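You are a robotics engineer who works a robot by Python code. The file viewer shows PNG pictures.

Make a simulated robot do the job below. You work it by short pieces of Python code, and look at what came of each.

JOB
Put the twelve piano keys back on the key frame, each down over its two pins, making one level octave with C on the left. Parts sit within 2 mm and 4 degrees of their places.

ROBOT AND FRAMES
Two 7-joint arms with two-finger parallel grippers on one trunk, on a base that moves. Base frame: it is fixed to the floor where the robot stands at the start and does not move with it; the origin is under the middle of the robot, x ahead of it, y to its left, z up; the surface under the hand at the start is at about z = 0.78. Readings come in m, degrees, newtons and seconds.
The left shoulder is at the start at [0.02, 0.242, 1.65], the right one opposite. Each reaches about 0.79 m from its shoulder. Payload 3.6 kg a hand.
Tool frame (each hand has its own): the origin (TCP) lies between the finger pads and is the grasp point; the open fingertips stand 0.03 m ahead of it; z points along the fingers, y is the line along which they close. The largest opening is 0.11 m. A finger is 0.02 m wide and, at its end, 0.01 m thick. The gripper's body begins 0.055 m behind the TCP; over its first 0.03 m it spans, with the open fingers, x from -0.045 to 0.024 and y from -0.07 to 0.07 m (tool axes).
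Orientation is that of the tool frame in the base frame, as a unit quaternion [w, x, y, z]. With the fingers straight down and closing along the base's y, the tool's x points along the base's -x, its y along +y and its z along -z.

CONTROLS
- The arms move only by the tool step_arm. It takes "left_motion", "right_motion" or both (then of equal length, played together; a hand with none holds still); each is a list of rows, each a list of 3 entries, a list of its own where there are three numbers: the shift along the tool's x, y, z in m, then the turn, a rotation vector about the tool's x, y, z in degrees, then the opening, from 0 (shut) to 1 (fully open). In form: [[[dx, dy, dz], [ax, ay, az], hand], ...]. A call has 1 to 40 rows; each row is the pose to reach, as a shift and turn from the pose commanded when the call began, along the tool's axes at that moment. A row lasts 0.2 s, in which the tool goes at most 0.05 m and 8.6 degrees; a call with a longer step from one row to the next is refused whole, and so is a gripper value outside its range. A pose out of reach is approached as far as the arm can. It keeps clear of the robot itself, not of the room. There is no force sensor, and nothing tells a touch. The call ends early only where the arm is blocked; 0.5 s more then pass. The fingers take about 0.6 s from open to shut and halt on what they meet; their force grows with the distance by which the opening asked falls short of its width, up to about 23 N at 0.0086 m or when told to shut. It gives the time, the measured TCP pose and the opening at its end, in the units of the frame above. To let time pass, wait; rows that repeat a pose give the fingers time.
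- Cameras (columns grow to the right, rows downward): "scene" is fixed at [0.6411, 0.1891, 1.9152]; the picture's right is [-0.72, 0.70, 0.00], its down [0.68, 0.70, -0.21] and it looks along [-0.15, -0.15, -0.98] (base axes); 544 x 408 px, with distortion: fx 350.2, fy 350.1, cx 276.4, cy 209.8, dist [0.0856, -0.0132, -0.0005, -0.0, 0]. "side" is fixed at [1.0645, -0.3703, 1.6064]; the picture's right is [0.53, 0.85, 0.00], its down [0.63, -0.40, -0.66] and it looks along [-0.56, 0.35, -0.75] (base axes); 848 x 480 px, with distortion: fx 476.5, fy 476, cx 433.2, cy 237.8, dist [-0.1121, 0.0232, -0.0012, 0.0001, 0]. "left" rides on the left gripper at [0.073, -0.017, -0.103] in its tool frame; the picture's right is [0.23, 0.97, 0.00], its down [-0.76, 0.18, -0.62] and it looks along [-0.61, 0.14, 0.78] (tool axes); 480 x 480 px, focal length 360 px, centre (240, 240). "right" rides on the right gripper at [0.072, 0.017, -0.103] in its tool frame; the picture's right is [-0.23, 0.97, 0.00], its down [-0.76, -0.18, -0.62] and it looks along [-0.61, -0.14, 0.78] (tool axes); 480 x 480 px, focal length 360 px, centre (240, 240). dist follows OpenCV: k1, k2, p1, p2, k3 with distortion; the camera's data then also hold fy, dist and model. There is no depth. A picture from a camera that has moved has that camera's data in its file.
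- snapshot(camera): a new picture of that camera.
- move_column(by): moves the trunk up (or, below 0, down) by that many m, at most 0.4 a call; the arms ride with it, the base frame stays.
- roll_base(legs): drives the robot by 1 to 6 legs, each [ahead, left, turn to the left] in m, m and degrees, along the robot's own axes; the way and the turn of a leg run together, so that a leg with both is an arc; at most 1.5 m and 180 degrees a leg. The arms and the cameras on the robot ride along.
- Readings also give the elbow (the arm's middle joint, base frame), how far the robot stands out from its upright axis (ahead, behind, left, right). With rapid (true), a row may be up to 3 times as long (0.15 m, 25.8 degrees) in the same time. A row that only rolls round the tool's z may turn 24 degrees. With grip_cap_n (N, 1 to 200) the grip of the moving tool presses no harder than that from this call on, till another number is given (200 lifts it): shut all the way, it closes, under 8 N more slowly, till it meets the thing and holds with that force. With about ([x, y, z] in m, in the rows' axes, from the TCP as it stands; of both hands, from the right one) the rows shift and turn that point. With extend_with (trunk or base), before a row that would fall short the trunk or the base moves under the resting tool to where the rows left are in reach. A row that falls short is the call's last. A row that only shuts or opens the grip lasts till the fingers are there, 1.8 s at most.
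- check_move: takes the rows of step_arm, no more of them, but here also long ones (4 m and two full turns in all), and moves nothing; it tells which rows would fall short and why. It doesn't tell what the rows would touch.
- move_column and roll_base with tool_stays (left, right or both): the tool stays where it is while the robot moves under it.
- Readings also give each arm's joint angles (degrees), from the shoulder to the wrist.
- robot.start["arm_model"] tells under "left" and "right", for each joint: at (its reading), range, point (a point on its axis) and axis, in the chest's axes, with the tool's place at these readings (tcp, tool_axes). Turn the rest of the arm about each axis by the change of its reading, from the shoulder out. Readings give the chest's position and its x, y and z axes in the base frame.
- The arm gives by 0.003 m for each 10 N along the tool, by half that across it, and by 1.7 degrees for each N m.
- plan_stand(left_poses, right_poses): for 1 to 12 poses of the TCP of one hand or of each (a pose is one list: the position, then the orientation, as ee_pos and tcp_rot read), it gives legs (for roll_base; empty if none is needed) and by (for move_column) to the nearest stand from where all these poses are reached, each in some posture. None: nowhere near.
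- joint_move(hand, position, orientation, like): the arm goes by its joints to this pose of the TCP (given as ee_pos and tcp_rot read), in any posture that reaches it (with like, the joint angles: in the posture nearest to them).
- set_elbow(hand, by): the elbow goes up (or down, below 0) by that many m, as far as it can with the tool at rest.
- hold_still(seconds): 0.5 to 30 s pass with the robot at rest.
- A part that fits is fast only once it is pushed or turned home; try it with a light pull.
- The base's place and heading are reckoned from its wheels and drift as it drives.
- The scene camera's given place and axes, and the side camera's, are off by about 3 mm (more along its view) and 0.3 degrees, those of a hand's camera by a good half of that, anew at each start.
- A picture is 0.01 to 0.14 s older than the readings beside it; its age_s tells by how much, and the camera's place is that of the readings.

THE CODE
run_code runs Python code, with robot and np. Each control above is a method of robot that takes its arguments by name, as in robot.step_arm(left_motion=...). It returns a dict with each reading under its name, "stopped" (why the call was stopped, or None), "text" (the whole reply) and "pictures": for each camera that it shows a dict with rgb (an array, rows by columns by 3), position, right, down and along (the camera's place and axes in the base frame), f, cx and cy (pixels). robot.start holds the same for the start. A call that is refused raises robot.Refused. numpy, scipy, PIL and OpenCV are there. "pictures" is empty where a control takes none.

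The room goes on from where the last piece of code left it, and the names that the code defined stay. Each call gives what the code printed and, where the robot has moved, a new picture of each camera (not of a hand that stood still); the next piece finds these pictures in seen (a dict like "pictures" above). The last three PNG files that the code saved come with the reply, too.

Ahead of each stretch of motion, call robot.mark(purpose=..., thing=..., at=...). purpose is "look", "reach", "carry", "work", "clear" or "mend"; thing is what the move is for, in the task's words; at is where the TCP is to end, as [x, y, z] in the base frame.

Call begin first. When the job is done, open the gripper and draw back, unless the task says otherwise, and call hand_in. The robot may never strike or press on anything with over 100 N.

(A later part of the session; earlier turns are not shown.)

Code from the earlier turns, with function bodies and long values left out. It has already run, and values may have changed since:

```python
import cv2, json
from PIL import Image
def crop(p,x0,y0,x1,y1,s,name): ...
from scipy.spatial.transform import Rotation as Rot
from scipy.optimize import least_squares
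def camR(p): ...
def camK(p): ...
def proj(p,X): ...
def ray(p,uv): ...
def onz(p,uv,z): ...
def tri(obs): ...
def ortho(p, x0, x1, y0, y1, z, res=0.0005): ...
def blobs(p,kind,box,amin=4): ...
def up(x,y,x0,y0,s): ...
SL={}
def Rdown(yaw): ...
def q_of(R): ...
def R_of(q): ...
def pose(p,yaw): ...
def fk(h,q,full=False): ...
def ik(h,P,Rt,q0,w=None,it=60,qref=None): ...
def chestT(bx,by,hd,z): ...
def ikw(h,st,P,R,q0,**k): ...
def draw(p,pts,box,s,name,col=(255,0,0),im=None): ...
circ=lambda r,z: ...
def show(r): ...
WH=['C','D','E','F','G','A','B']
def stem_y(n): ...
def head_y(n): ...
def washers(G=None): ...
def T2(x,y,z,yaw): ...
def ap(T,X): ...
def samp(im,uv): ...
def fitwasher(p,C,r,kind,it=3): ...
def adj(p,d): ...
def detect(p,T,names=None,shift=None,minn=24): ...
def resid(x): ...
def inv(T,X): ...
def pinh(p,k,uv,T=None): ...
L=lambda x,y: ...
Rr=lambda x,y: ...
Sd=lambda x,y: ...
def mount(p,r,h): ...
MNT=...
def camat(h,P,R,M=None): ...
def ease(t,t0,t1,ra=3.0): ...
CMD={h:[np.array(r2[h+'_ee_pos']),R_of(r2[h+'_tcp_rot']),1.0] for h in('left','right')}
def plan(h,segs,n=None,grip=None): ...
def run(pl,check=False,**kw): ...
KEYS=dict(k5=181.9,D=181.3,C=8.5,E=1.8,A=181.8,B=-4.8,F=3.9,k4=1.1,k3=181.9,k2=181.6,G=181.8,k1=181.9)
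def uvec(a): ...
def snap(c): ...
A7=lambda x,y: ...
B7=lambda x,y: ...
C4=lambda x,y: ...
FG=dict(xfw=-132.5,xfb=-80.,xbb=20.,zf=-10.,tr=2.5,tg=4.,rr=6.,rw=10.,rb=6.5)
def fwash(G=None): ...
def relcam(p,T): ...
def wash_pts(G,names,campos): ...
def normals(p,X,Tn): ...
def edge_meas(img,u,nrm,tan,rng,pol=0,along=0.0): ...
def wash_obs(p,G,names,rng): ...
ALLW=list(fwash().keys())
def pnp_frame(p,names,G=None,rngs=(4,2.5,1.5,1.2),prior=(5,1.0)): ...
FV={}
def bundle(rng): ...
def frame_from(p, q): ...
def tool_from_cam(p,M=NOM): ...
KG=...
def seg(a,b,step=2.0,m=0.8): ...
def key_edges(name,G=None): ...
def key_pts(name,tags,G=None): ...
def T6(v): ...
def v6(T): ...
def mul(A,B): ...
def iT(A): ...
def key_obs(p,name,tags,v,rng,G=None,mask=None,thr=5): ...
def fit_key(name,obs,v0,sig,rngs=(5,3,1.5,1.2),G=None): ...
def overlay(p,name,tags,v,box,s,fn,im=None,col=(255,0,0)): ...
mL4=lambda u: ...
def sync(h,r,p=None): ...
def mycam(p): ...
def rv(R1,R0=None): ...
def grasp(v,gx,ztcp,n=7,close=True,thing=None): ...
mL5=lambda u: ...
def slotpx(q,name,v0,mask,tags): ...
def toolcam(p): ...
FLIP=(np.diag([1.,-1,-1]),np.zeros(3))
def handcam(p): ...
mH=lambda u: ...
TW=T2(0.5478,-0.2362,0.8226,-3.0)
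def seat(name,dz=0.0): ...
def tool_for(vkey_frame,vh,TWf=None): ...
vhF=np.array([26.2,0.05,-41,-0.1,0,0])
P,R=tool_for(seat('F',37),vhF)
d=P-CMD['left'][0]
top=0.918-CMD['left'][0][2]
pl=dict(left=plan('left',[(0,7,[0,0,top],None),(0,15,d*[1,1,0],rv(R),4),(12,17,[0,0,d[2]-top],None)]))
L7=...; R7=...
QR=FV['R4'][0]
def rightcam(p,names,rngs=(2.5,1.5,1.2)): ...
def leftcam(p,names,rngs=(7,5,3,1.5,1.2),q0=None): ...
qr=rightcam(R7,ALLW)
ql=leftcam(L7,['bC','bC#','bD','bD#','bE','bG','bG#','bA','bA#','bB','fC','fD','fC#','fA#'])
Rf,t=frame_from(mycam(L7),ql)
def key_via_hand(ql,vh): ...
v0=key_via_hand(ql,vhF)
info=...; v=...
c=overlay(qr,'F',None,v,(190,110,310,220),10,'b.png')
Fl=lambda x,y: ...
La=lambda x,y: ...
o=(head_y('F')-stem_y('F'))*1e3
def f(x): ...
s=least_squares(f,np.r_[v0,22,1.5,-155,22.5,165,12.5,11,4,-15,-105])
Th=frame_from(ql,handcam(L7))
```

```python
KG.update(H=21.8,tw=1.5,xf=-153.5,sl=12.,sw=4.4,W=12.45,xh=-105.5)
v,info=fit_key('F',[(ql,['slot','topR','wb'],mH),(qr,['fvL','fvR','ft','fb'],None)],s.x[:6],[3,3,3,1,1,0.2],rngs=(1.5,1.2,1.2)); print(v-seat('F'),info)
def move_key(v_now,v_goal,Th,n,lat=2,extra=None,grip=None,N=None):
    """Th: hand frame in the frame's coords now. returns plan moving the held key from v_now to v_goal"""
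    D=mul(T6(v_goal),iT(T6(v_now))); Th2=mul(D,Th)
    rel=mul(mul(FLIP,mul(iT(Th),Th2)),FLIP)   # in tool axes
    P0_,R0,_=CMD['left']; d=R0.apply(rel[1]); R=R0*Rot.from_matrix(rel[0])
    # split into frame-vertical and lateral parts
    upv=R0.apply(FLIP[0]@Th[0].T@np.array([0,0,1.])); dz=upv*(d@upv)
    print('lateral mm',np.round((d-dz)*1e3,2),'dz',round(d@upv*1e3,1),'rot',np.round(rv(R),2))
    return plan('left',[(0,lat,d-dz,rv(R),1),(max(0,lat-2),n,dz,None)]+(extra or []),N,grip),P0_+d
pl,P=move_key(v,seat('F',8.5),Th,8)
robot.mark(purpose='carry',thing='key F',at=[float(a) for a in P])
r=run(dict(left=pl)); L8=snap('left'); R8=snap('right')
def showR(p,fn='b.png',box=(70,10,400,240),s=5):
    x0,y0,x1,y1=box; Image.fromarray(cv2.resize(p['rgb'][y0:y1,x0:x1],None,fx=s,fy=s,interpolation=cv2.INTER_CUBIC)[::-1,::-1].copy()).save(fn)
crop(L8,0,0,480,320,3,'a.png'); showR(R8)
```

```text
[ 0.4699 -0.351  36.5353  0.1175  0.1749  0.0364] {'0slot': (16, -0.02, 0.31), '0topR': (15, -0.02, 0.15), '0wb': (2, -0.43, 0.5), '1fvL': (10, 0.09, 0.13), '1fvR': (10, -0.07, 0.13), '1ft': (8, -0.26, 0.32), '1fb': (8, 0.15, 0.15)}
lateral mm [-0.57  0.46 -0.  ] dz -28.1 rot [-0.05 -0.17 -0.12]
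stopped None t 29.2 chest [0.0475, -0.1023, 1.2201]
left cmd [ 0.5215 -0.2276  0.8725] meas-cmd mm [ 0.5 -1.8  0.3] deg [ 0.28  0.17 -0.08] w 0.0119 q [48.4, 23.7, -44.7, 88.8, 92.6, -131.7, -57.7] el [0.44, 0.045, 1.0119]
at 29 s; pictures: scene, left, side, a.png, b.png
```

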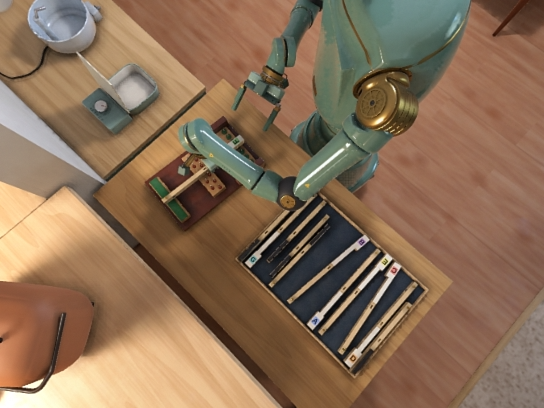

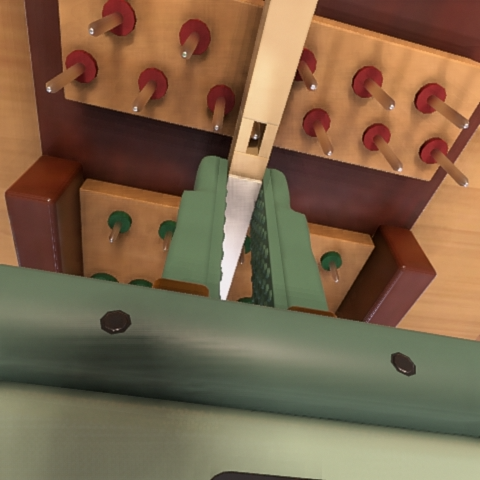

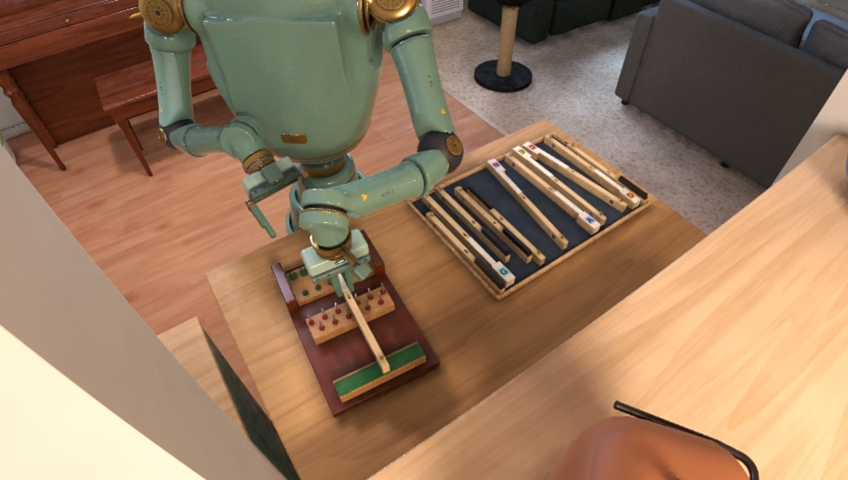

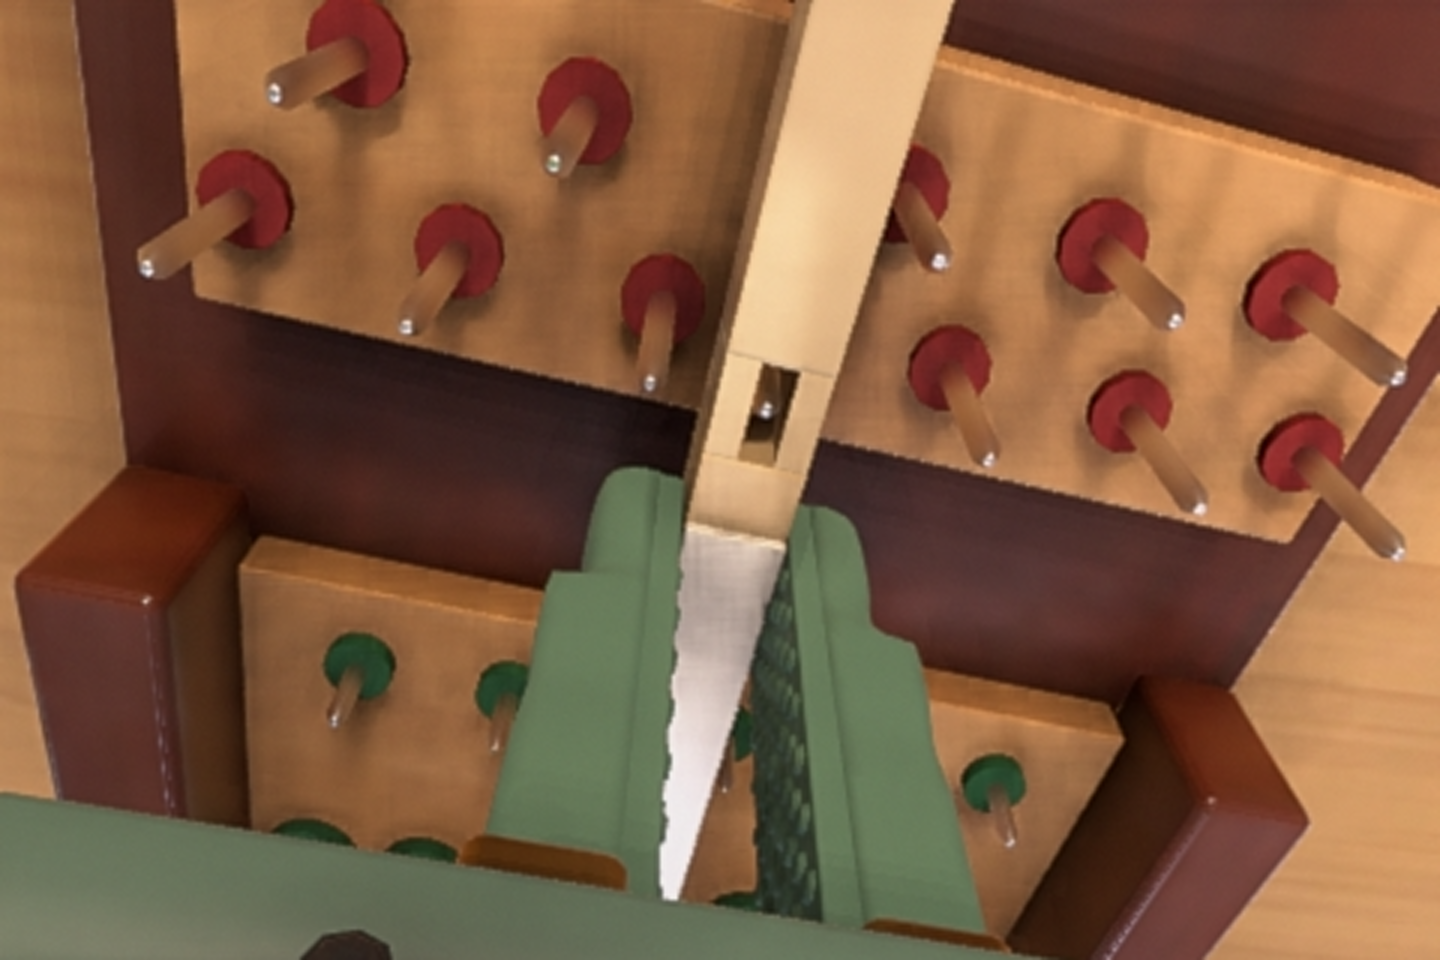

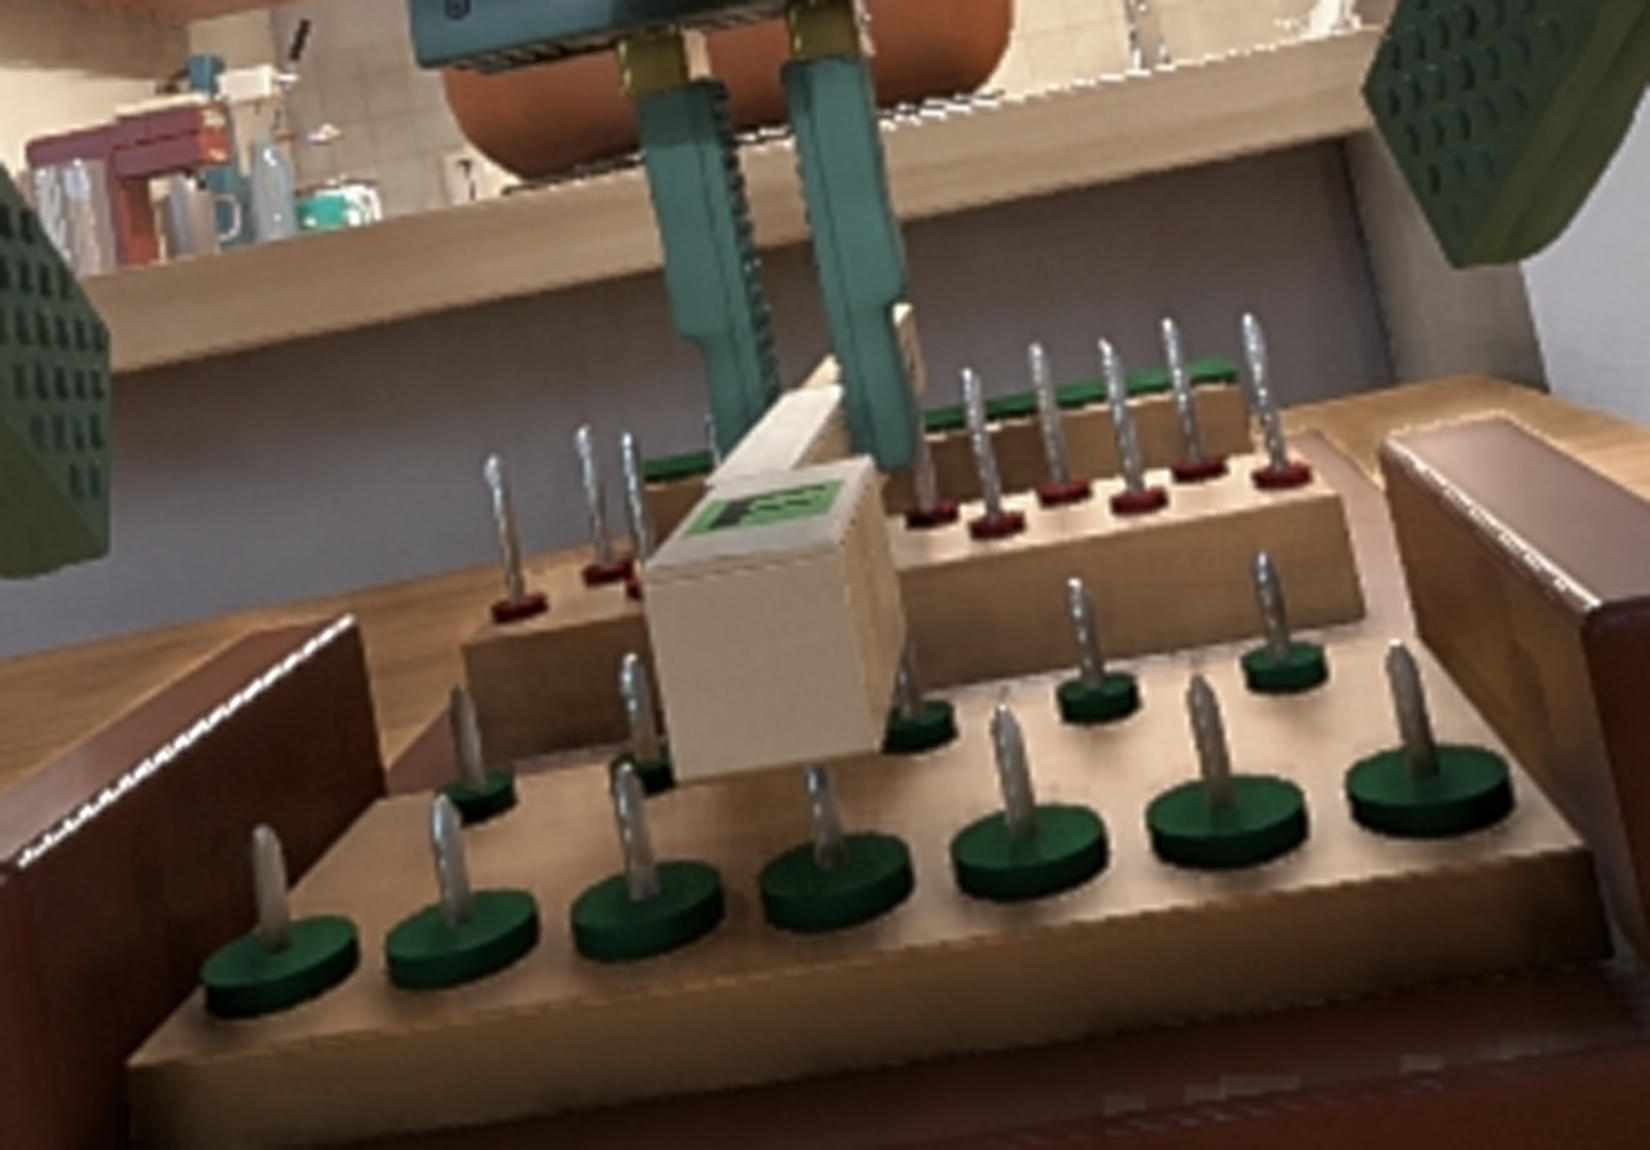

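```python
vh=v6(mul(iT(Th),T6(v))); print('in hand',vh)
qr=rightcam(R8,['fC','fD','fE','fF','fG','fA','fB','fC#','fG#','fA#','bC','bC#','bF#','bG','bG#','bA','bA#','bB'])
ql=leftcam(L8,['bC','bC#','bD','bD#','bE','bG','bG#','bA','bA#','bB','fC#','fA#'])
Th=frame_from(ql,handcam(L8)); v0=v6(mul(Th,T6(vh))); print('by hand',v0-seat('F'))
v,info=fit_key('F',[(ql,['slot','topR'],mH),(qr,['fvL','fvR','ft','fb'],None)],v0,[1,1,1,.5,.5,0.2],rngs=(2,1.5,1.2)); print(v-seat('F'),info)
print('front pin offset',(ap(T6(v),[-0.133,o*1e-3,0])-[-0.133,head_y('F'),0])*1e3)
```

```text
in hand [ 25.2966   0.145  -39.5886  -0.2463   0.0044   0.0259]
right pnp [-0.16  0.13 -0.85  0.04  0.02 -0.01] (581, 0.11)
left pnp [ 1.87 -0.93 -0.96  0.17  0.23 -0.01] (346, 0.28)
by hand [ 0.0264 -0.0602  9.551  -0.2748  0.0561  0.1615]
[-0.0983 -0.1205  9.2388 -0.2707  0.0092  0.1779] {'0slot': (16, -0.11, 0.25), '0topR': (15, 0.06, 0.11), '1fvL': (10, -0.22, 0.22), '1fvR': (10, 0.51, 0.51), '1ft': (7, -0.42, 0.42), '1fb': (8, 0.11, 0.11)}
front pin offset [-0.1292  0.5081  9.2389]
at 29 s; pictures: none, as the robot has not moved
```

```python
pl,P=move_key(v,seat('F',0.7),Th,4,lat=1,grip=[(5,6,0.0185/0.11)],N=6)
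robot.mark(purpose='carry',thing='key F',at=[float(a) for a in P])
r=run(dict(left=pl)); L9=snap('left'); R9=snap('right')
crop(L9,0,0,480,320,3,'a.png'); showR(R9)
qr=rightcam(R9,['fC','fD','fE','fG','fA','fB','fC#','fG#','fA#','bC','bC#','bG','bG#','bA','bA#','bB'])
ql=leftcam(L9,['bC','bC#','bD','bD#','bE','bG','bG#','bA','bA#','bB','fC#','fA#'])
Th=frame_from(ql,handcam(L9)); print(v6(Th))
v,info=fit_key('F',[(ql,['slot','topR'],mH),(qr,['fvL','fvR','ft','fb'],None)],seat('F'),[1,1,1,.5,.5,0.5],rngs=(3,1.5,1.2)); print(v-seat('F'),info)
```

```text
lateral mm [ 0.1   0.12 -0.  ] dz -8.5 rot [-0.18  0.    0.27]
stopped None t 31.2 chest [0.0474, -0.1023, 1.2201]
left cmd [ 0.5216 -0.2275  0.8639] meas-cmd mm [ 1.4 -1.   0.3] deg [ 0.34  0.05 -0.23] w 0.0181 q [47.5, 23.5, -44.5, 88.2, 90.5, -129.9, -59.4] el [0.4334, 0.0413, 1.0084]
right pnp [-0.17  0.11 -0.85  0.04  0.03 -0.01] (513, 0.11)
left pnp [ 1.59 -0.76 -0.39  0.18  0.13 -0.19] (342, 0.28)
[-25.2743   7.0855  41.0715   0.0589  -0.0507  -0.0318]
[ 0.3185  0.2546  0.3315 -0.1287  0.0824 -0.0083] {'0slot': (15, -0.1, 0.27), '0topR': (15, 0.09, 0.12), '1fvL': (10, -0.18, 0.18), '1fvR': (10, 0.21, 0.21), '1ft': (8, -0.07, 0.19), '1fb': (8, 0.17, 0.49)}
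at 31 s; pictures: scene, left, side, a.png, b.png
```

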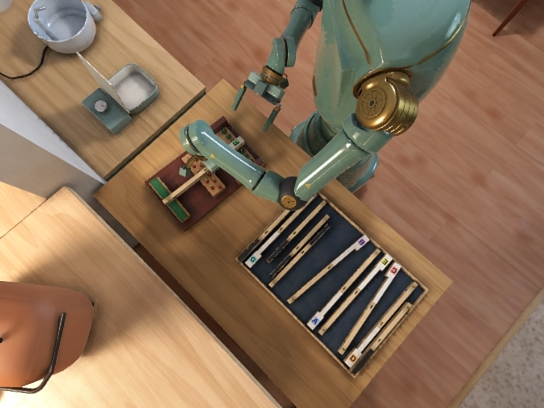

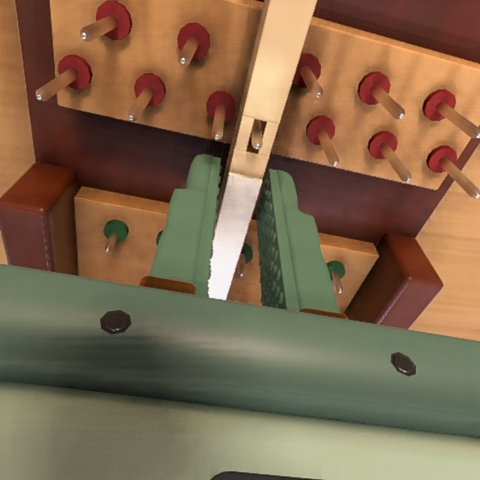

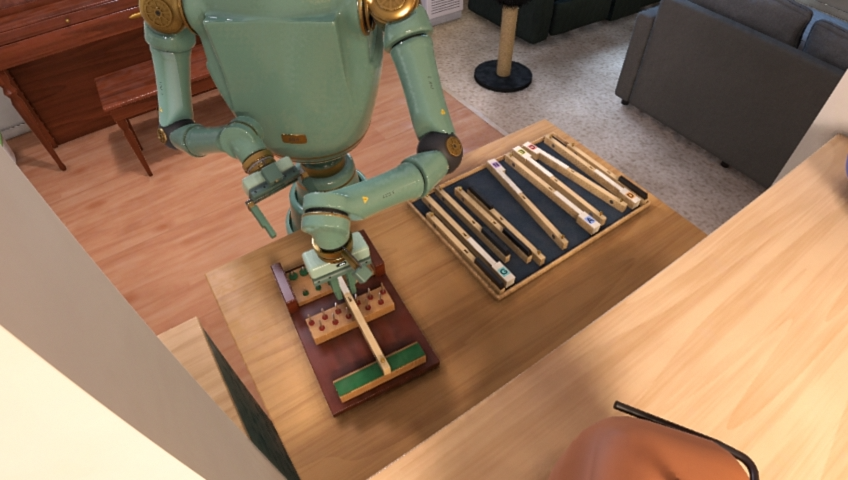

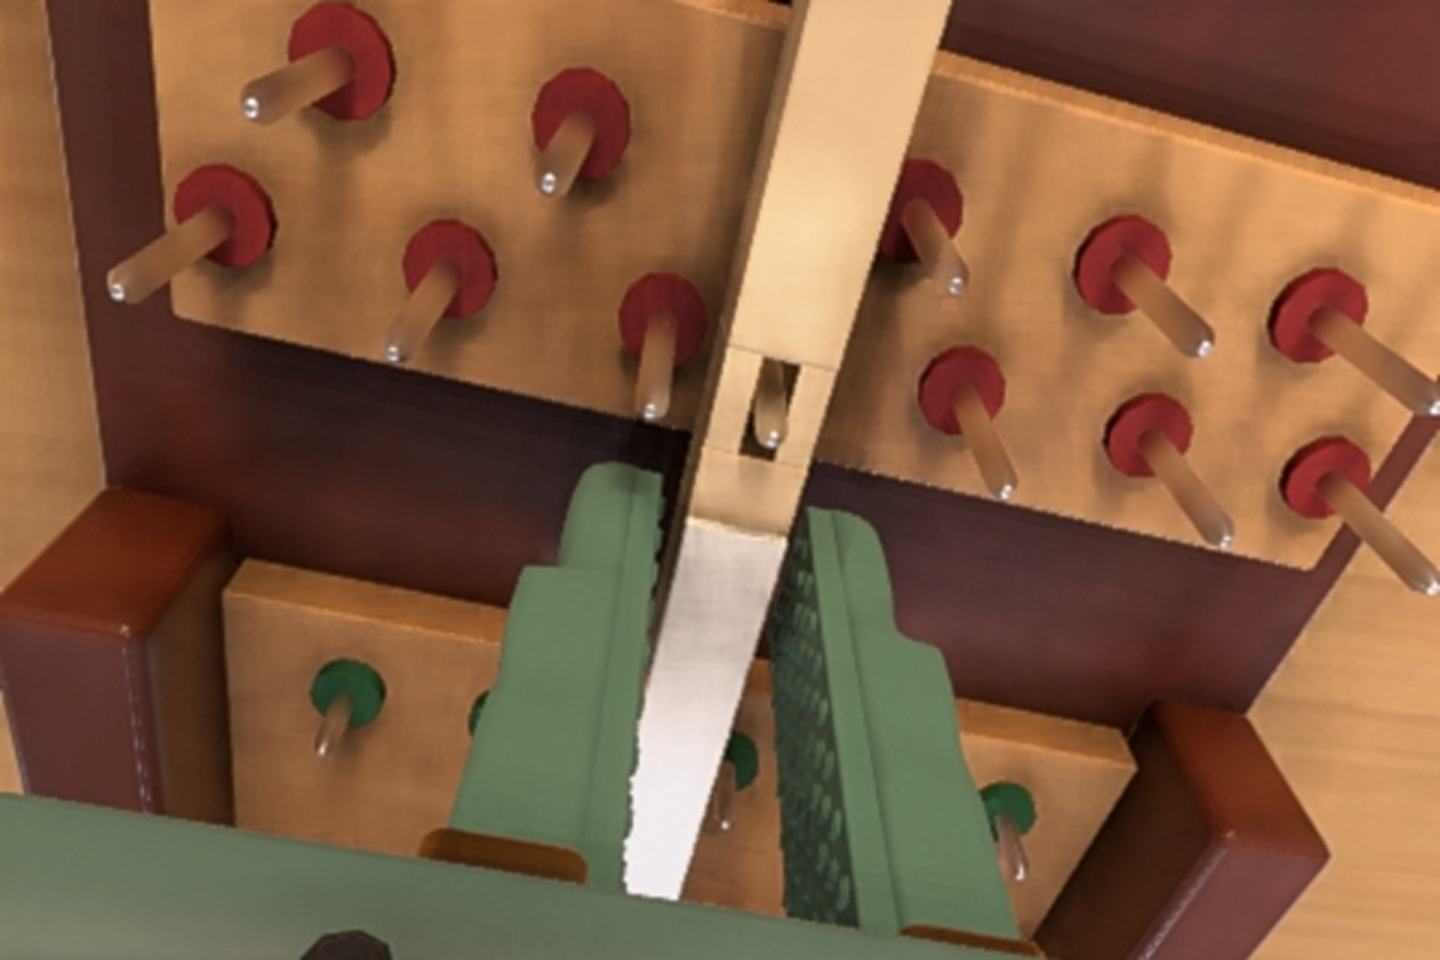

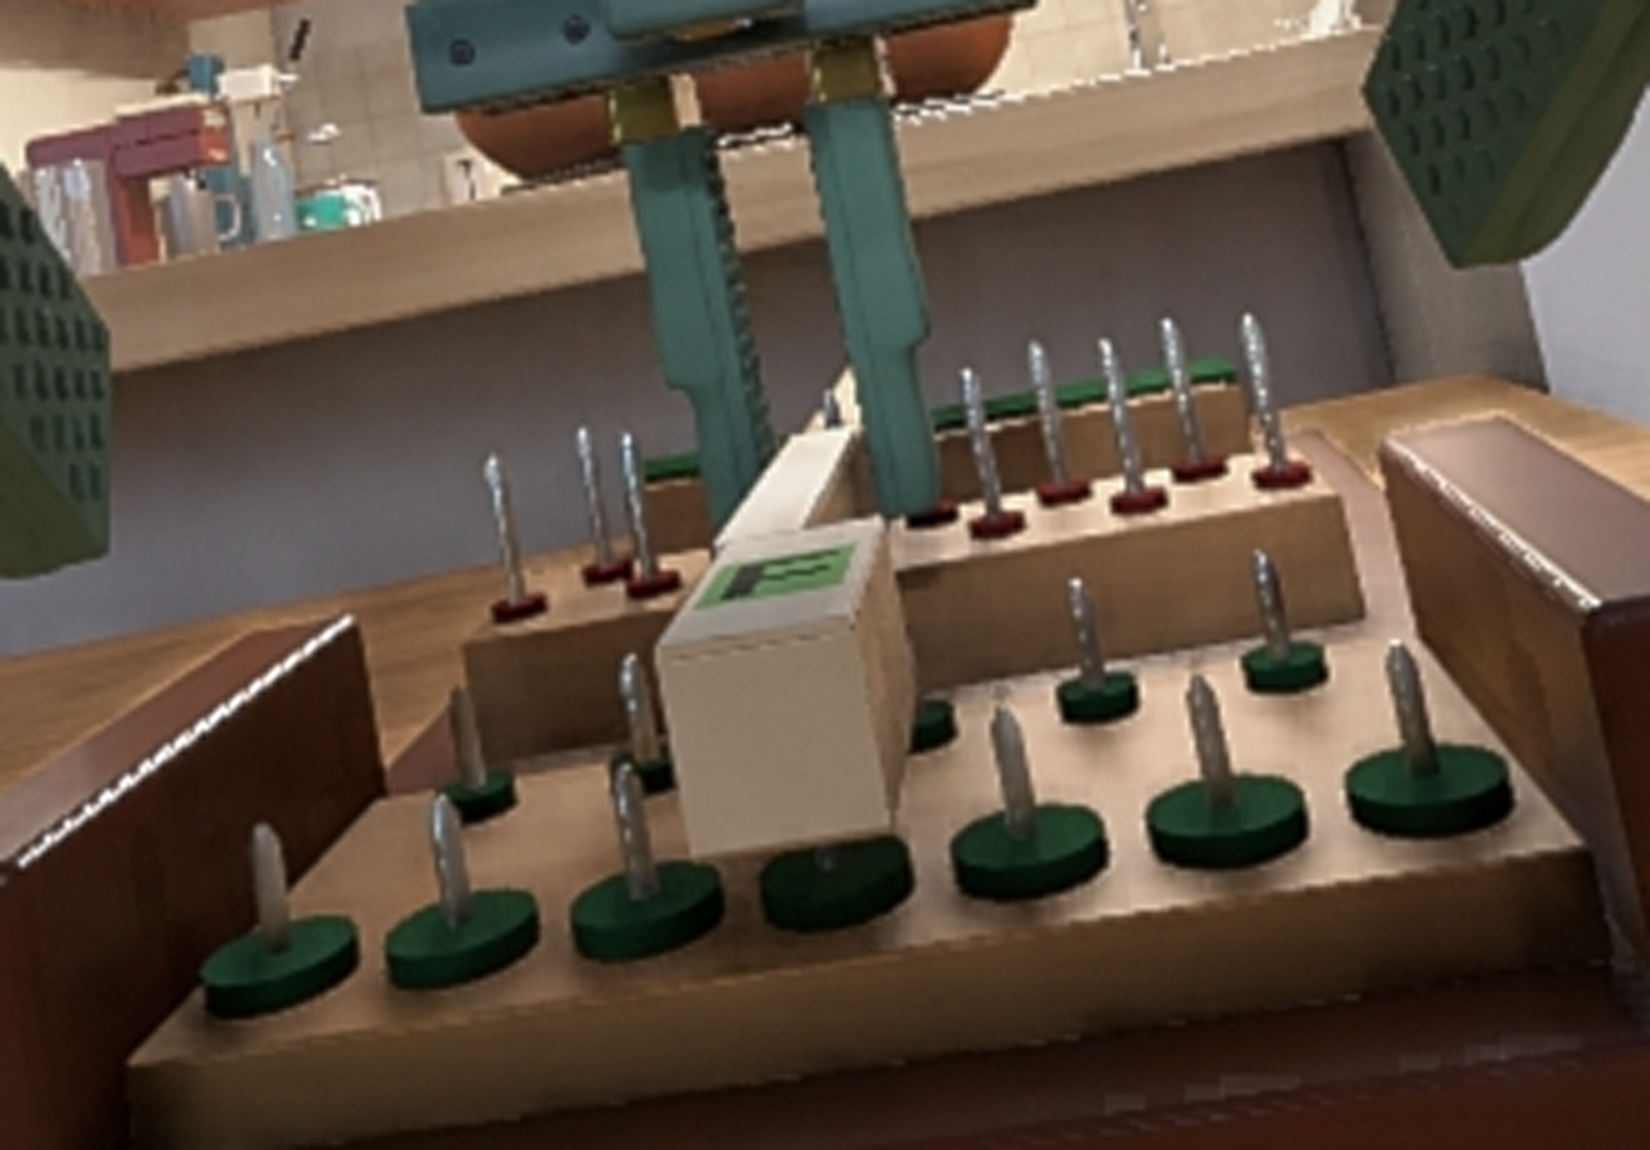

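```python
TW=frame_from(mycam(L9),ql); print(v6(TW))
TRAY={k:np.array([SL[k][0]*1e3-1.8,SL[k][1]*1e3+5.2,784.3,KEYS[k]+0.7,0,0]) for k in KEYS}
PLACED=['F']
YAW=[-183.0]   # continuous yaw of the left tool
def yaw_of(R): return (R*Rdown(0).inv()).as_euler('ZYX',degrees=True)[0]
def turn_segs(R,ytarget,t0,t1):
    """rotation segments: big yaw about world z plus a small rest"""
    y0=yaw_of(CMD['left'][1]); y0=y0-360*np.round((y0-YAW[0])/360); dy=ytarget-y0
    Rm=Rot.from_euler('z',dy,degrees=True)*CMD['left'][1]
    return [(t0,t1,[0,0,0],[0,0,dy]),(t0,t1,[0,0,0],(R*Rm.inv()).as_rotvec(degrees=True))],dy
def go_pre(k,gx,opening,zpre=0.862,label=None,check_only=False):
    v=TRAY[k]; P=ap(T6(v),[gx*1e-3,0,0]); P[2]=zpre; y=v[3]-180; R=Rdown(y); d=P-CMD['left'][0]
    dy=abs(y-YAW[0]); L=np.linalg.norm(d[:2]); zt=max(0.905,CMD['left'][0][2]+0.02); up_=zt-CMD['left'][0][2]
    m=int(np.ceil(max(L/0.042+3.5,dy/8.3+3))); t0=3
    ts,_=turn_segs(R,y,t0,t0+m)
    segs=[(0,4,[0,0,up_],None,2),(t0,t0+m,d*[1,1,0],None,3.5),(t0+m-5,t0+m+1,[0,0,d[2]-up_],None)]+ts
    pl=dict(left=plan('left',segs,grip=[(5,9,opening/110)]))
    o=run(pl,check=True)
    if 'every row' not in o['text'] or check_only: return None
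    robot.mark(purpose='reach',thing=label or 'key '+k,at=[float(a) for a in P])
    r=run(pl); YAW[0]=y; return r
def fmask(w):
    """mask out fingers and gripper body for opening w (mm)"""
    m=np.ones((480,480),np.uint8); M=MNT['left']
    for s in(-1,1):
        for t,z0,z1 in((0.0105,0.031,0.0),(0.0165,0.006,-0.06)):
            pts=np.array([[x,s*(w/2e3+y),z] for x in(-.011,.011) for y in(-0.0004,t) for z in(z0,z1)])
            cv2.fillConvexPoly(m,cv2.convexHull(np.round(proj(M,pts)).astype(np.int32)),0)
    cv2.fillConvexPoly(m,np.array([[0,262],[480,336],[480,480],[0,480]]),0)
    m=cv2.erode(m,np.ones((5,5),np.uint8))
    return lambda u:m[np.clip(u[:,1].round().astype(int),0,479),np.clip(u[:,0].round().astype(int),0,479)]>0
def locate(k,name,r,p=None):
    p=p or snap('left'); q=mycam(p); mk=fmask(r['left_width']*1e3)
    tg=['slot','topL','topR','whiteL','whiteR','wb'] if name in WH else ['slot','topL','topR','bb']
    best=None
    for dx in(-4,0,4):
        for dy in(-4,-2,0,2,4):
            v0=TRAY[k]+[dx,dy,0,0,0,0]; X,Tn,I=key_pts(name,tg); T=T6(v0); u,n,t=normals(q,ap(T,X),Tn@T[0].T)
            d,st=edge_meas(p['rgb'].astype(np.float32),u,n,t,2.5); sc_=(np.minimum(st,40)*mk(u)*np.where(I=='slot',3,1)).sum()
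            if best is None or sc_>best[0]: best=(sc_,v0)
    v,info=fit_key(name,[(q,tg,mk)],best[1],[5,5,0.01,2,.01,.01],rngs=(6,4,2,1.2))
    print('located',v,'vs expected',np.round((v-TRAY[k])[[0,1,3]],2),info)
    overlay(q,name,tg+['headL','headR','btL','btR'],v,(80,0,400,320),4,'a.png'); return v
r=go_pre('A',-26,22)
if r: vA=locate('A','A',r)
```

```text
[ 546.6234 -235.9858  822.9539   -2.8059   -0.1319   -0.1838]
left hand would fall short: row 27, 28, 29, 30 (row 27: joint 6, 7 at its end (1 is at the shoulder); short by 0.01 m and 124.0 degrees; another posture of the arm reaches the last pose; with extend_with the robot looks for a place from which the rows are in reach)
at 31 s; pictures: scene, side
```

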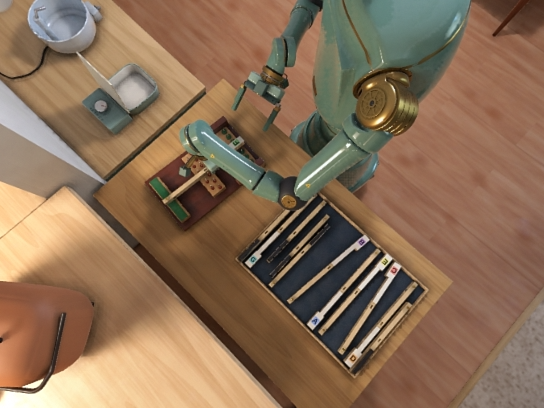

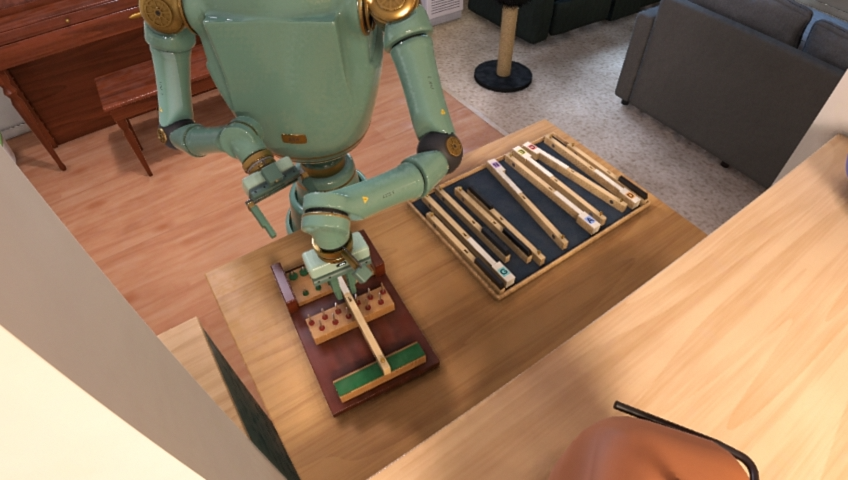

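```python
_plan=plan
def plan(h,segs,n=None,grip=None):
    rows,poses=_plan(h,segs,n,grip); prev=np.zeros(3)
    for row in rows:
        w=np.array(row[1]); a=np.linalg.norm(w)
        if a>90:
            w2=w/a*(a-360)
            if np.linalg.norm(w2-prev)<np.linalg.norm(w-prev): w=w2
        row[1]=[float(c) for c in w]; prev=w
    return rows,poses
r=go_pre('A',-26,22)
if r: vA=locate('A','A',r)
```

```text
every row is in reach
stopped None t 37.5 chest [0.0479, -0.1011, 1.2192]
left cmd [0.5132 0.3401 0.862 ] meas-cmd mm [-0.5 -0.8  1.4] deg [0.23 0.12 0.14] w 0.0219 q [17.7, 111.9, -78.5, 99.4, 128.2, -29.5, 17.5] el [0.3759, 0.333, 1.3088]
located [487.0923 339.167  784.3005 182.6606  -0.      -0.0002] vs expected [-0.18  0.2   0.16] {'0slot': (16, -0.12, 0.26), '0topL': (15, -0.15, 0.15), '0whiteL': (9, -0.24, 0.24), '0topR': (16, 0.2, 0.2), '0whiteR': (24, 0.08, 0.09), '0wb': (5, -0.03, 0.03)}
at 38 s; pictures: scene, left, side, a.png
```

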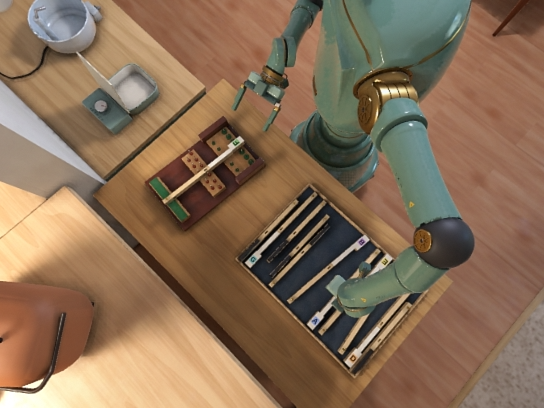

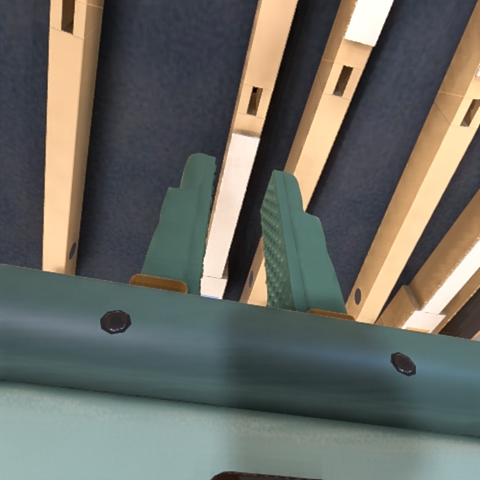

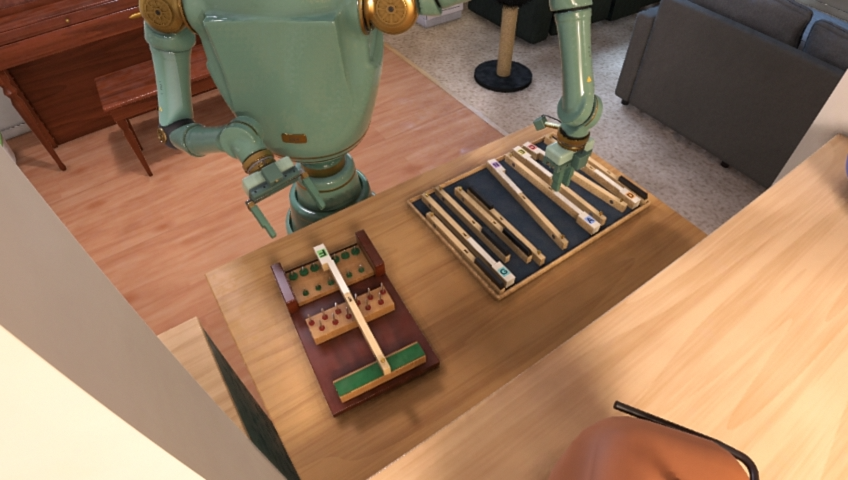

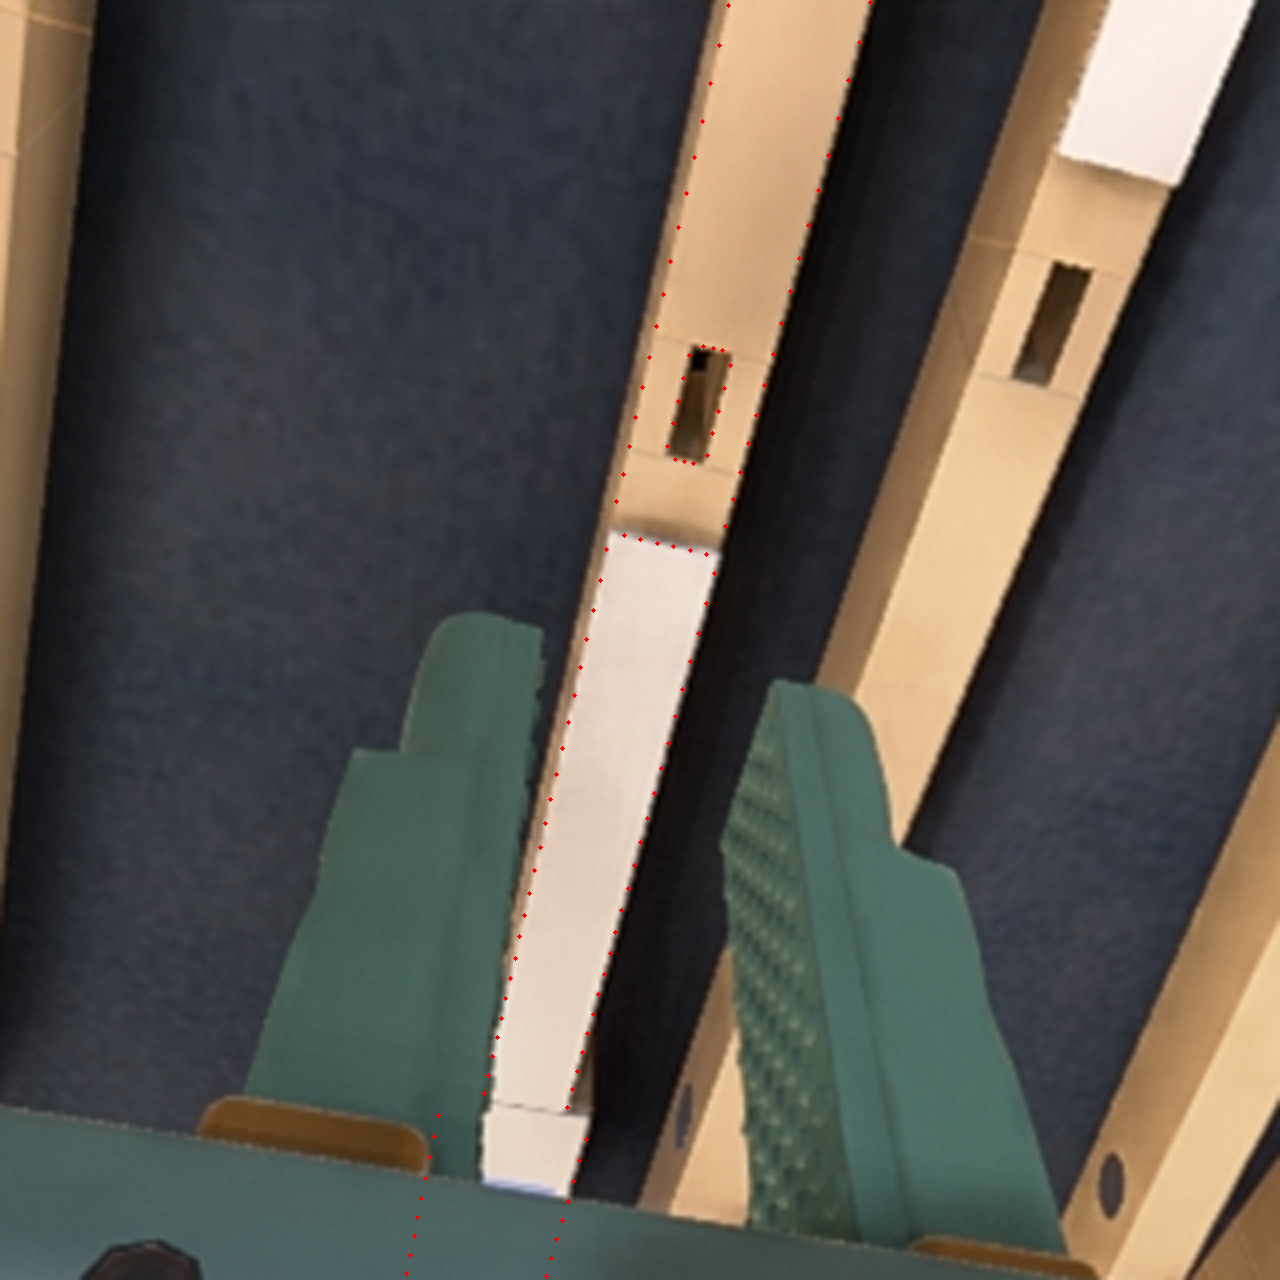

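```python
def inhand(name,v0,p=None,free_pitch=0.15):
    p=p or snap('left')
    tg=['slot','topL','topR','wb'] if name in WH else ['slot','topL','topR','bb']
    mk=mH if name in WH else (lambda u:(u[:,1]<152)|((u[:,0]>232)&(u[:,0]<262)&(u[:,1]<185)))
    v,info=fit_key(name,[(handcam(p),tg,mk)],np.array(v0,float),[5,2,0.01,1,free_pitch,.01],rngs=(6,3,1.5,1.2)); print('in hand',v,info); return v
def carry(name,vh,hover=35.5,pitch=0.0,label=None,zt=0.915):
    g=seat(name,hover); g[4]=pitch
    P,R=tool_for(g,vh); d=P-CMD['left'][0]; y=yaw_of(R); y=y-360*np.round((y+183)/360)
    zt=max(zt,P[2]+0.012); up_=zt-CMD['left'][0][2]; dy=abs(y-YAW[0]); L=np.linalg.norm(d[:2])
    m=int(np.ceil(max(L/0.040+4,dy/8.3+3))); t0=3
    ts,_=turn_segs(R,y,t0,t0+m)
    segs=[(0,6,[0,0,up_],None,2),(t0,t0+m,d*[1,1,0],None,4),(t0+m-2,t0+m+2,[0,0,d[2]-up_],None)]+ts
    pl=dict(left=plan('left',segs)); o=run(pl,check=True)
    if 'every row' not in o['text']: return None
    robot.mark(purpose='carry',thing=label or 'key '+name,at=[float(a) for a in P])
    r=run(pl); YAW[0]=y; return r
def visible_washers(q,name,vk,w,extra_mask=None):
    """washers whose outline is not hidden by placed keys, the held key or the fingers"""
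    H,Wd=q['rgb'].shape[:2]; m=np.ones((H,Wd),np.uint8)
    for nm,v in [(n,seat(n)) for n in PLACED]+([(name,vk)] if name else []):
        T=T6(v); hw=KG['W']/2
        if nm in WH:
            o=(head_y(nm)-stem_y(nm))*1e3; boxes=[(-106,165,-hw,hw,0,23.3),(-154,-105,o-11.3,o+11.3,0,23.3)]
        else: boxes=[(-122,145,-hw,hw,0,22),(-122,-33,-hw,hw,22,34)]
        for b in boxes:
            x1=b[1]
            pts=ap(T,np.array([[x,y,z] for x in(b[0],x1) for y in b[2:4] for z in b[4:6]])*1e-3)
            c=(pts-q['position'])@camR(q).T
            if c[:,2].min()<0.02: pts=ap(T,np.array([[x,y,z] for x in(b[0],min(x1,75)) for y in b[2:4] for z in b[4:6]])*1e-3)
            cv2.fillConvexPoly(m,cv2.convexHull(np.round(proj(q,pts)).astype(np.int32)),0)
    m=cv2.erode(m,np.ones((3,3),np.uint8))
    def mk(u):
        ok=(u[:,0]>2)&(u[:,0]<Wd-3)&(u[:,1]>2)&(u[:,1]<H-3)
        ok&=m[np.clip(u[:,1].round().astype(int),0,H-1),np.clip(u[:,0].round().astype(int),0,Wd-1)]>0
        return ok&extra_mask(u) if extra_mask else ok
    return mk
def pnp_masked(p0,mk,rngs,prior):
    d=np.zeros(6)
    for rng in rngs:
        q=adj(p0,d); ok,m,n,cp=wash_obs(q,FG,ALLW,rng); X=wash_pts(FG,ALLW,cp)[0]; ok&=mk(proj(q,X))
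        c=max(1,rng/1.5)
        def f(d):
            r=((proj(adj(p0,d),X[ok])-m[ok])*n[ok]).sum(1)/0.4
            return np.r_[np.sign(r)*c*np.sqrt(np.log1p((r/c)**2)),d[:3]/prior[0],d[3:]/prior[1]]
        s=least_squares(f,d); d=s.x
    return adj(p0,d),d,(int(ok.sum()),round(float(np.median(np.abs(s.fun[:-6]))*0.4),2))
QR=qr
def measure(name,vh,r,show=True):
    global ql,qr,Th,Lm,Rm_
    Lm=snap('left'); Rm_=snap('right'); q0=relcam(mycam(Lm),TW); hc=handcam(Lm)
    vk=v6(mul(frame_from(q0,hc),T6(vh))); fm=fmask(r['left_width']*1e3)
    ql,d,st=pnp_masked(q0,visible_washers(q0,name,vk,12,fm),(6,4,2,1.2),(3,0.3)); print('left pnp',np.round(d,2),st)
    Th=frame_from(ql,hc); v0=v6(mul(Th,T6(vh)))
    q1=dict(QR); q1['rgb']=Rm_['rgb']
    qr,d,st=pnp_masked(q1,visible_washers(q1,name,v0,12),(2.5,1.5,1.2),(0.5,0.1)); print('right pnp',np.round(d,2),st)
    print('by hand',np.round(v0-seat(name),2))
    rt_=['fvL','fvR','ft','fb'] if name in WH else ['fvL','fvR','fb']
    v,info=fit_key(name,[(ql,['slot','topR'],mH),(qr,rt_,visible_washers(qr,None,None,0) if v0[2]<24 else None)],v0,[1,1,1,.5,.5,0.2],rngs=(2.5,1.5,1.2))
    xf=-0.133 if name in WH else -0.1; oo=head_y(name)-stem_y(name)
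    print('joint  ',np.round(v-seat(name),2),info); print('front pin offset',np.round((ap(T6(v),[xf,oo,0])-ap(T6(seat(name)),[xf,oo,0]))*1e3,2))
    if show:
        c=overlay(ql,name,['slot','topL','topR','wb','bb'],v,(0,0,480,320),3,'a.png'); draw(ql,wash_pts(FG,ALLW,ql['position'])[0][::3],(0,0,480,320),3,'a.png',(255,255,0),c)
        c=overlay(qr,name,rt_+['btL','btR'],v,(70,10,400,240),4,'b.png'); Image.fromarray(c[::-1,::-1].copy()).save('b.png')
    return v
r=grasp(vA,-26,0.824,n=5,thing='key A')
vh=inhand('A',[26,0,-39.7,0,0,0])
if 0.010<r['left_width']<0.014:
    r=carry('A',vh)
    if r: v=measure('A',vh,r)
```

```text
shift [ -0.2   0.3 -38. ] [-0.    0.    0.16]
stopped None t 39.3 chest [0.0479, -0.1012, 1.2192]
left cmd [0.5131 0.3404 0.824 ] meas-cmd mm [-0.5 -1.3 -0.1] deg [ 0.22  0.23 -0.03] w 0.0122 q [16.0, 105.6, -78.7, 94.9, 125.2, -27.0, 18.5] el [0.3867, 0.335, 1.2772]
in hand [ 25.696    0.2716 -39.6997  -0.0871  -0.0417  -0.0001] {'0slot': (16, -0.02, 0.13), '0topL': (15, -0.07, 0.11), '0topR': (14, 0.12, 0.12), '0wb': (2, -0.18, 0.18)}
every row is in reach
stopped None t 45.8 chest [0.0481, -0.1015, 1.2188]
left cmd [ 0.5185 -0.2827  0.8983] meas-cmd mm [ 0.7 -1.9  0. ] deg [-0.04  0.2   0.08] w 0.0122 q [54.4, 14.3, -44.0, 79.5, 92.5, -135.9, -55.3] el [0.4359, -0.0124, 1.023]
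left pnp [ 0.81 -0.03  0.17 -0.13  0.12  0.21] (370, 0.19)
right pnp [ 0.04 -0.01 -0.01 -0.   -0.01  0.  ] (624, 0.11)
by hand [ 0.58 -0.53 35.8   0.21  0.12 -0.13]
joint   [ 0.43 -0.52 35.46  0.49  0.01 -0.08] {'0slot': (16, -0.08, 0.23), '0topR': (15, -0.02, 0.08), '1fvL': (10, -0.13, 0.13), '1fvR': (10, 0.13, 0.16), '1ft': (8, -0.26, 0.26), '1fb': (8, 0.21, 0.21)}
front pin offset [ 0.43 -1.65 35.48]
at 46 s; pictures: scene, left, side, a.png, b.png
```

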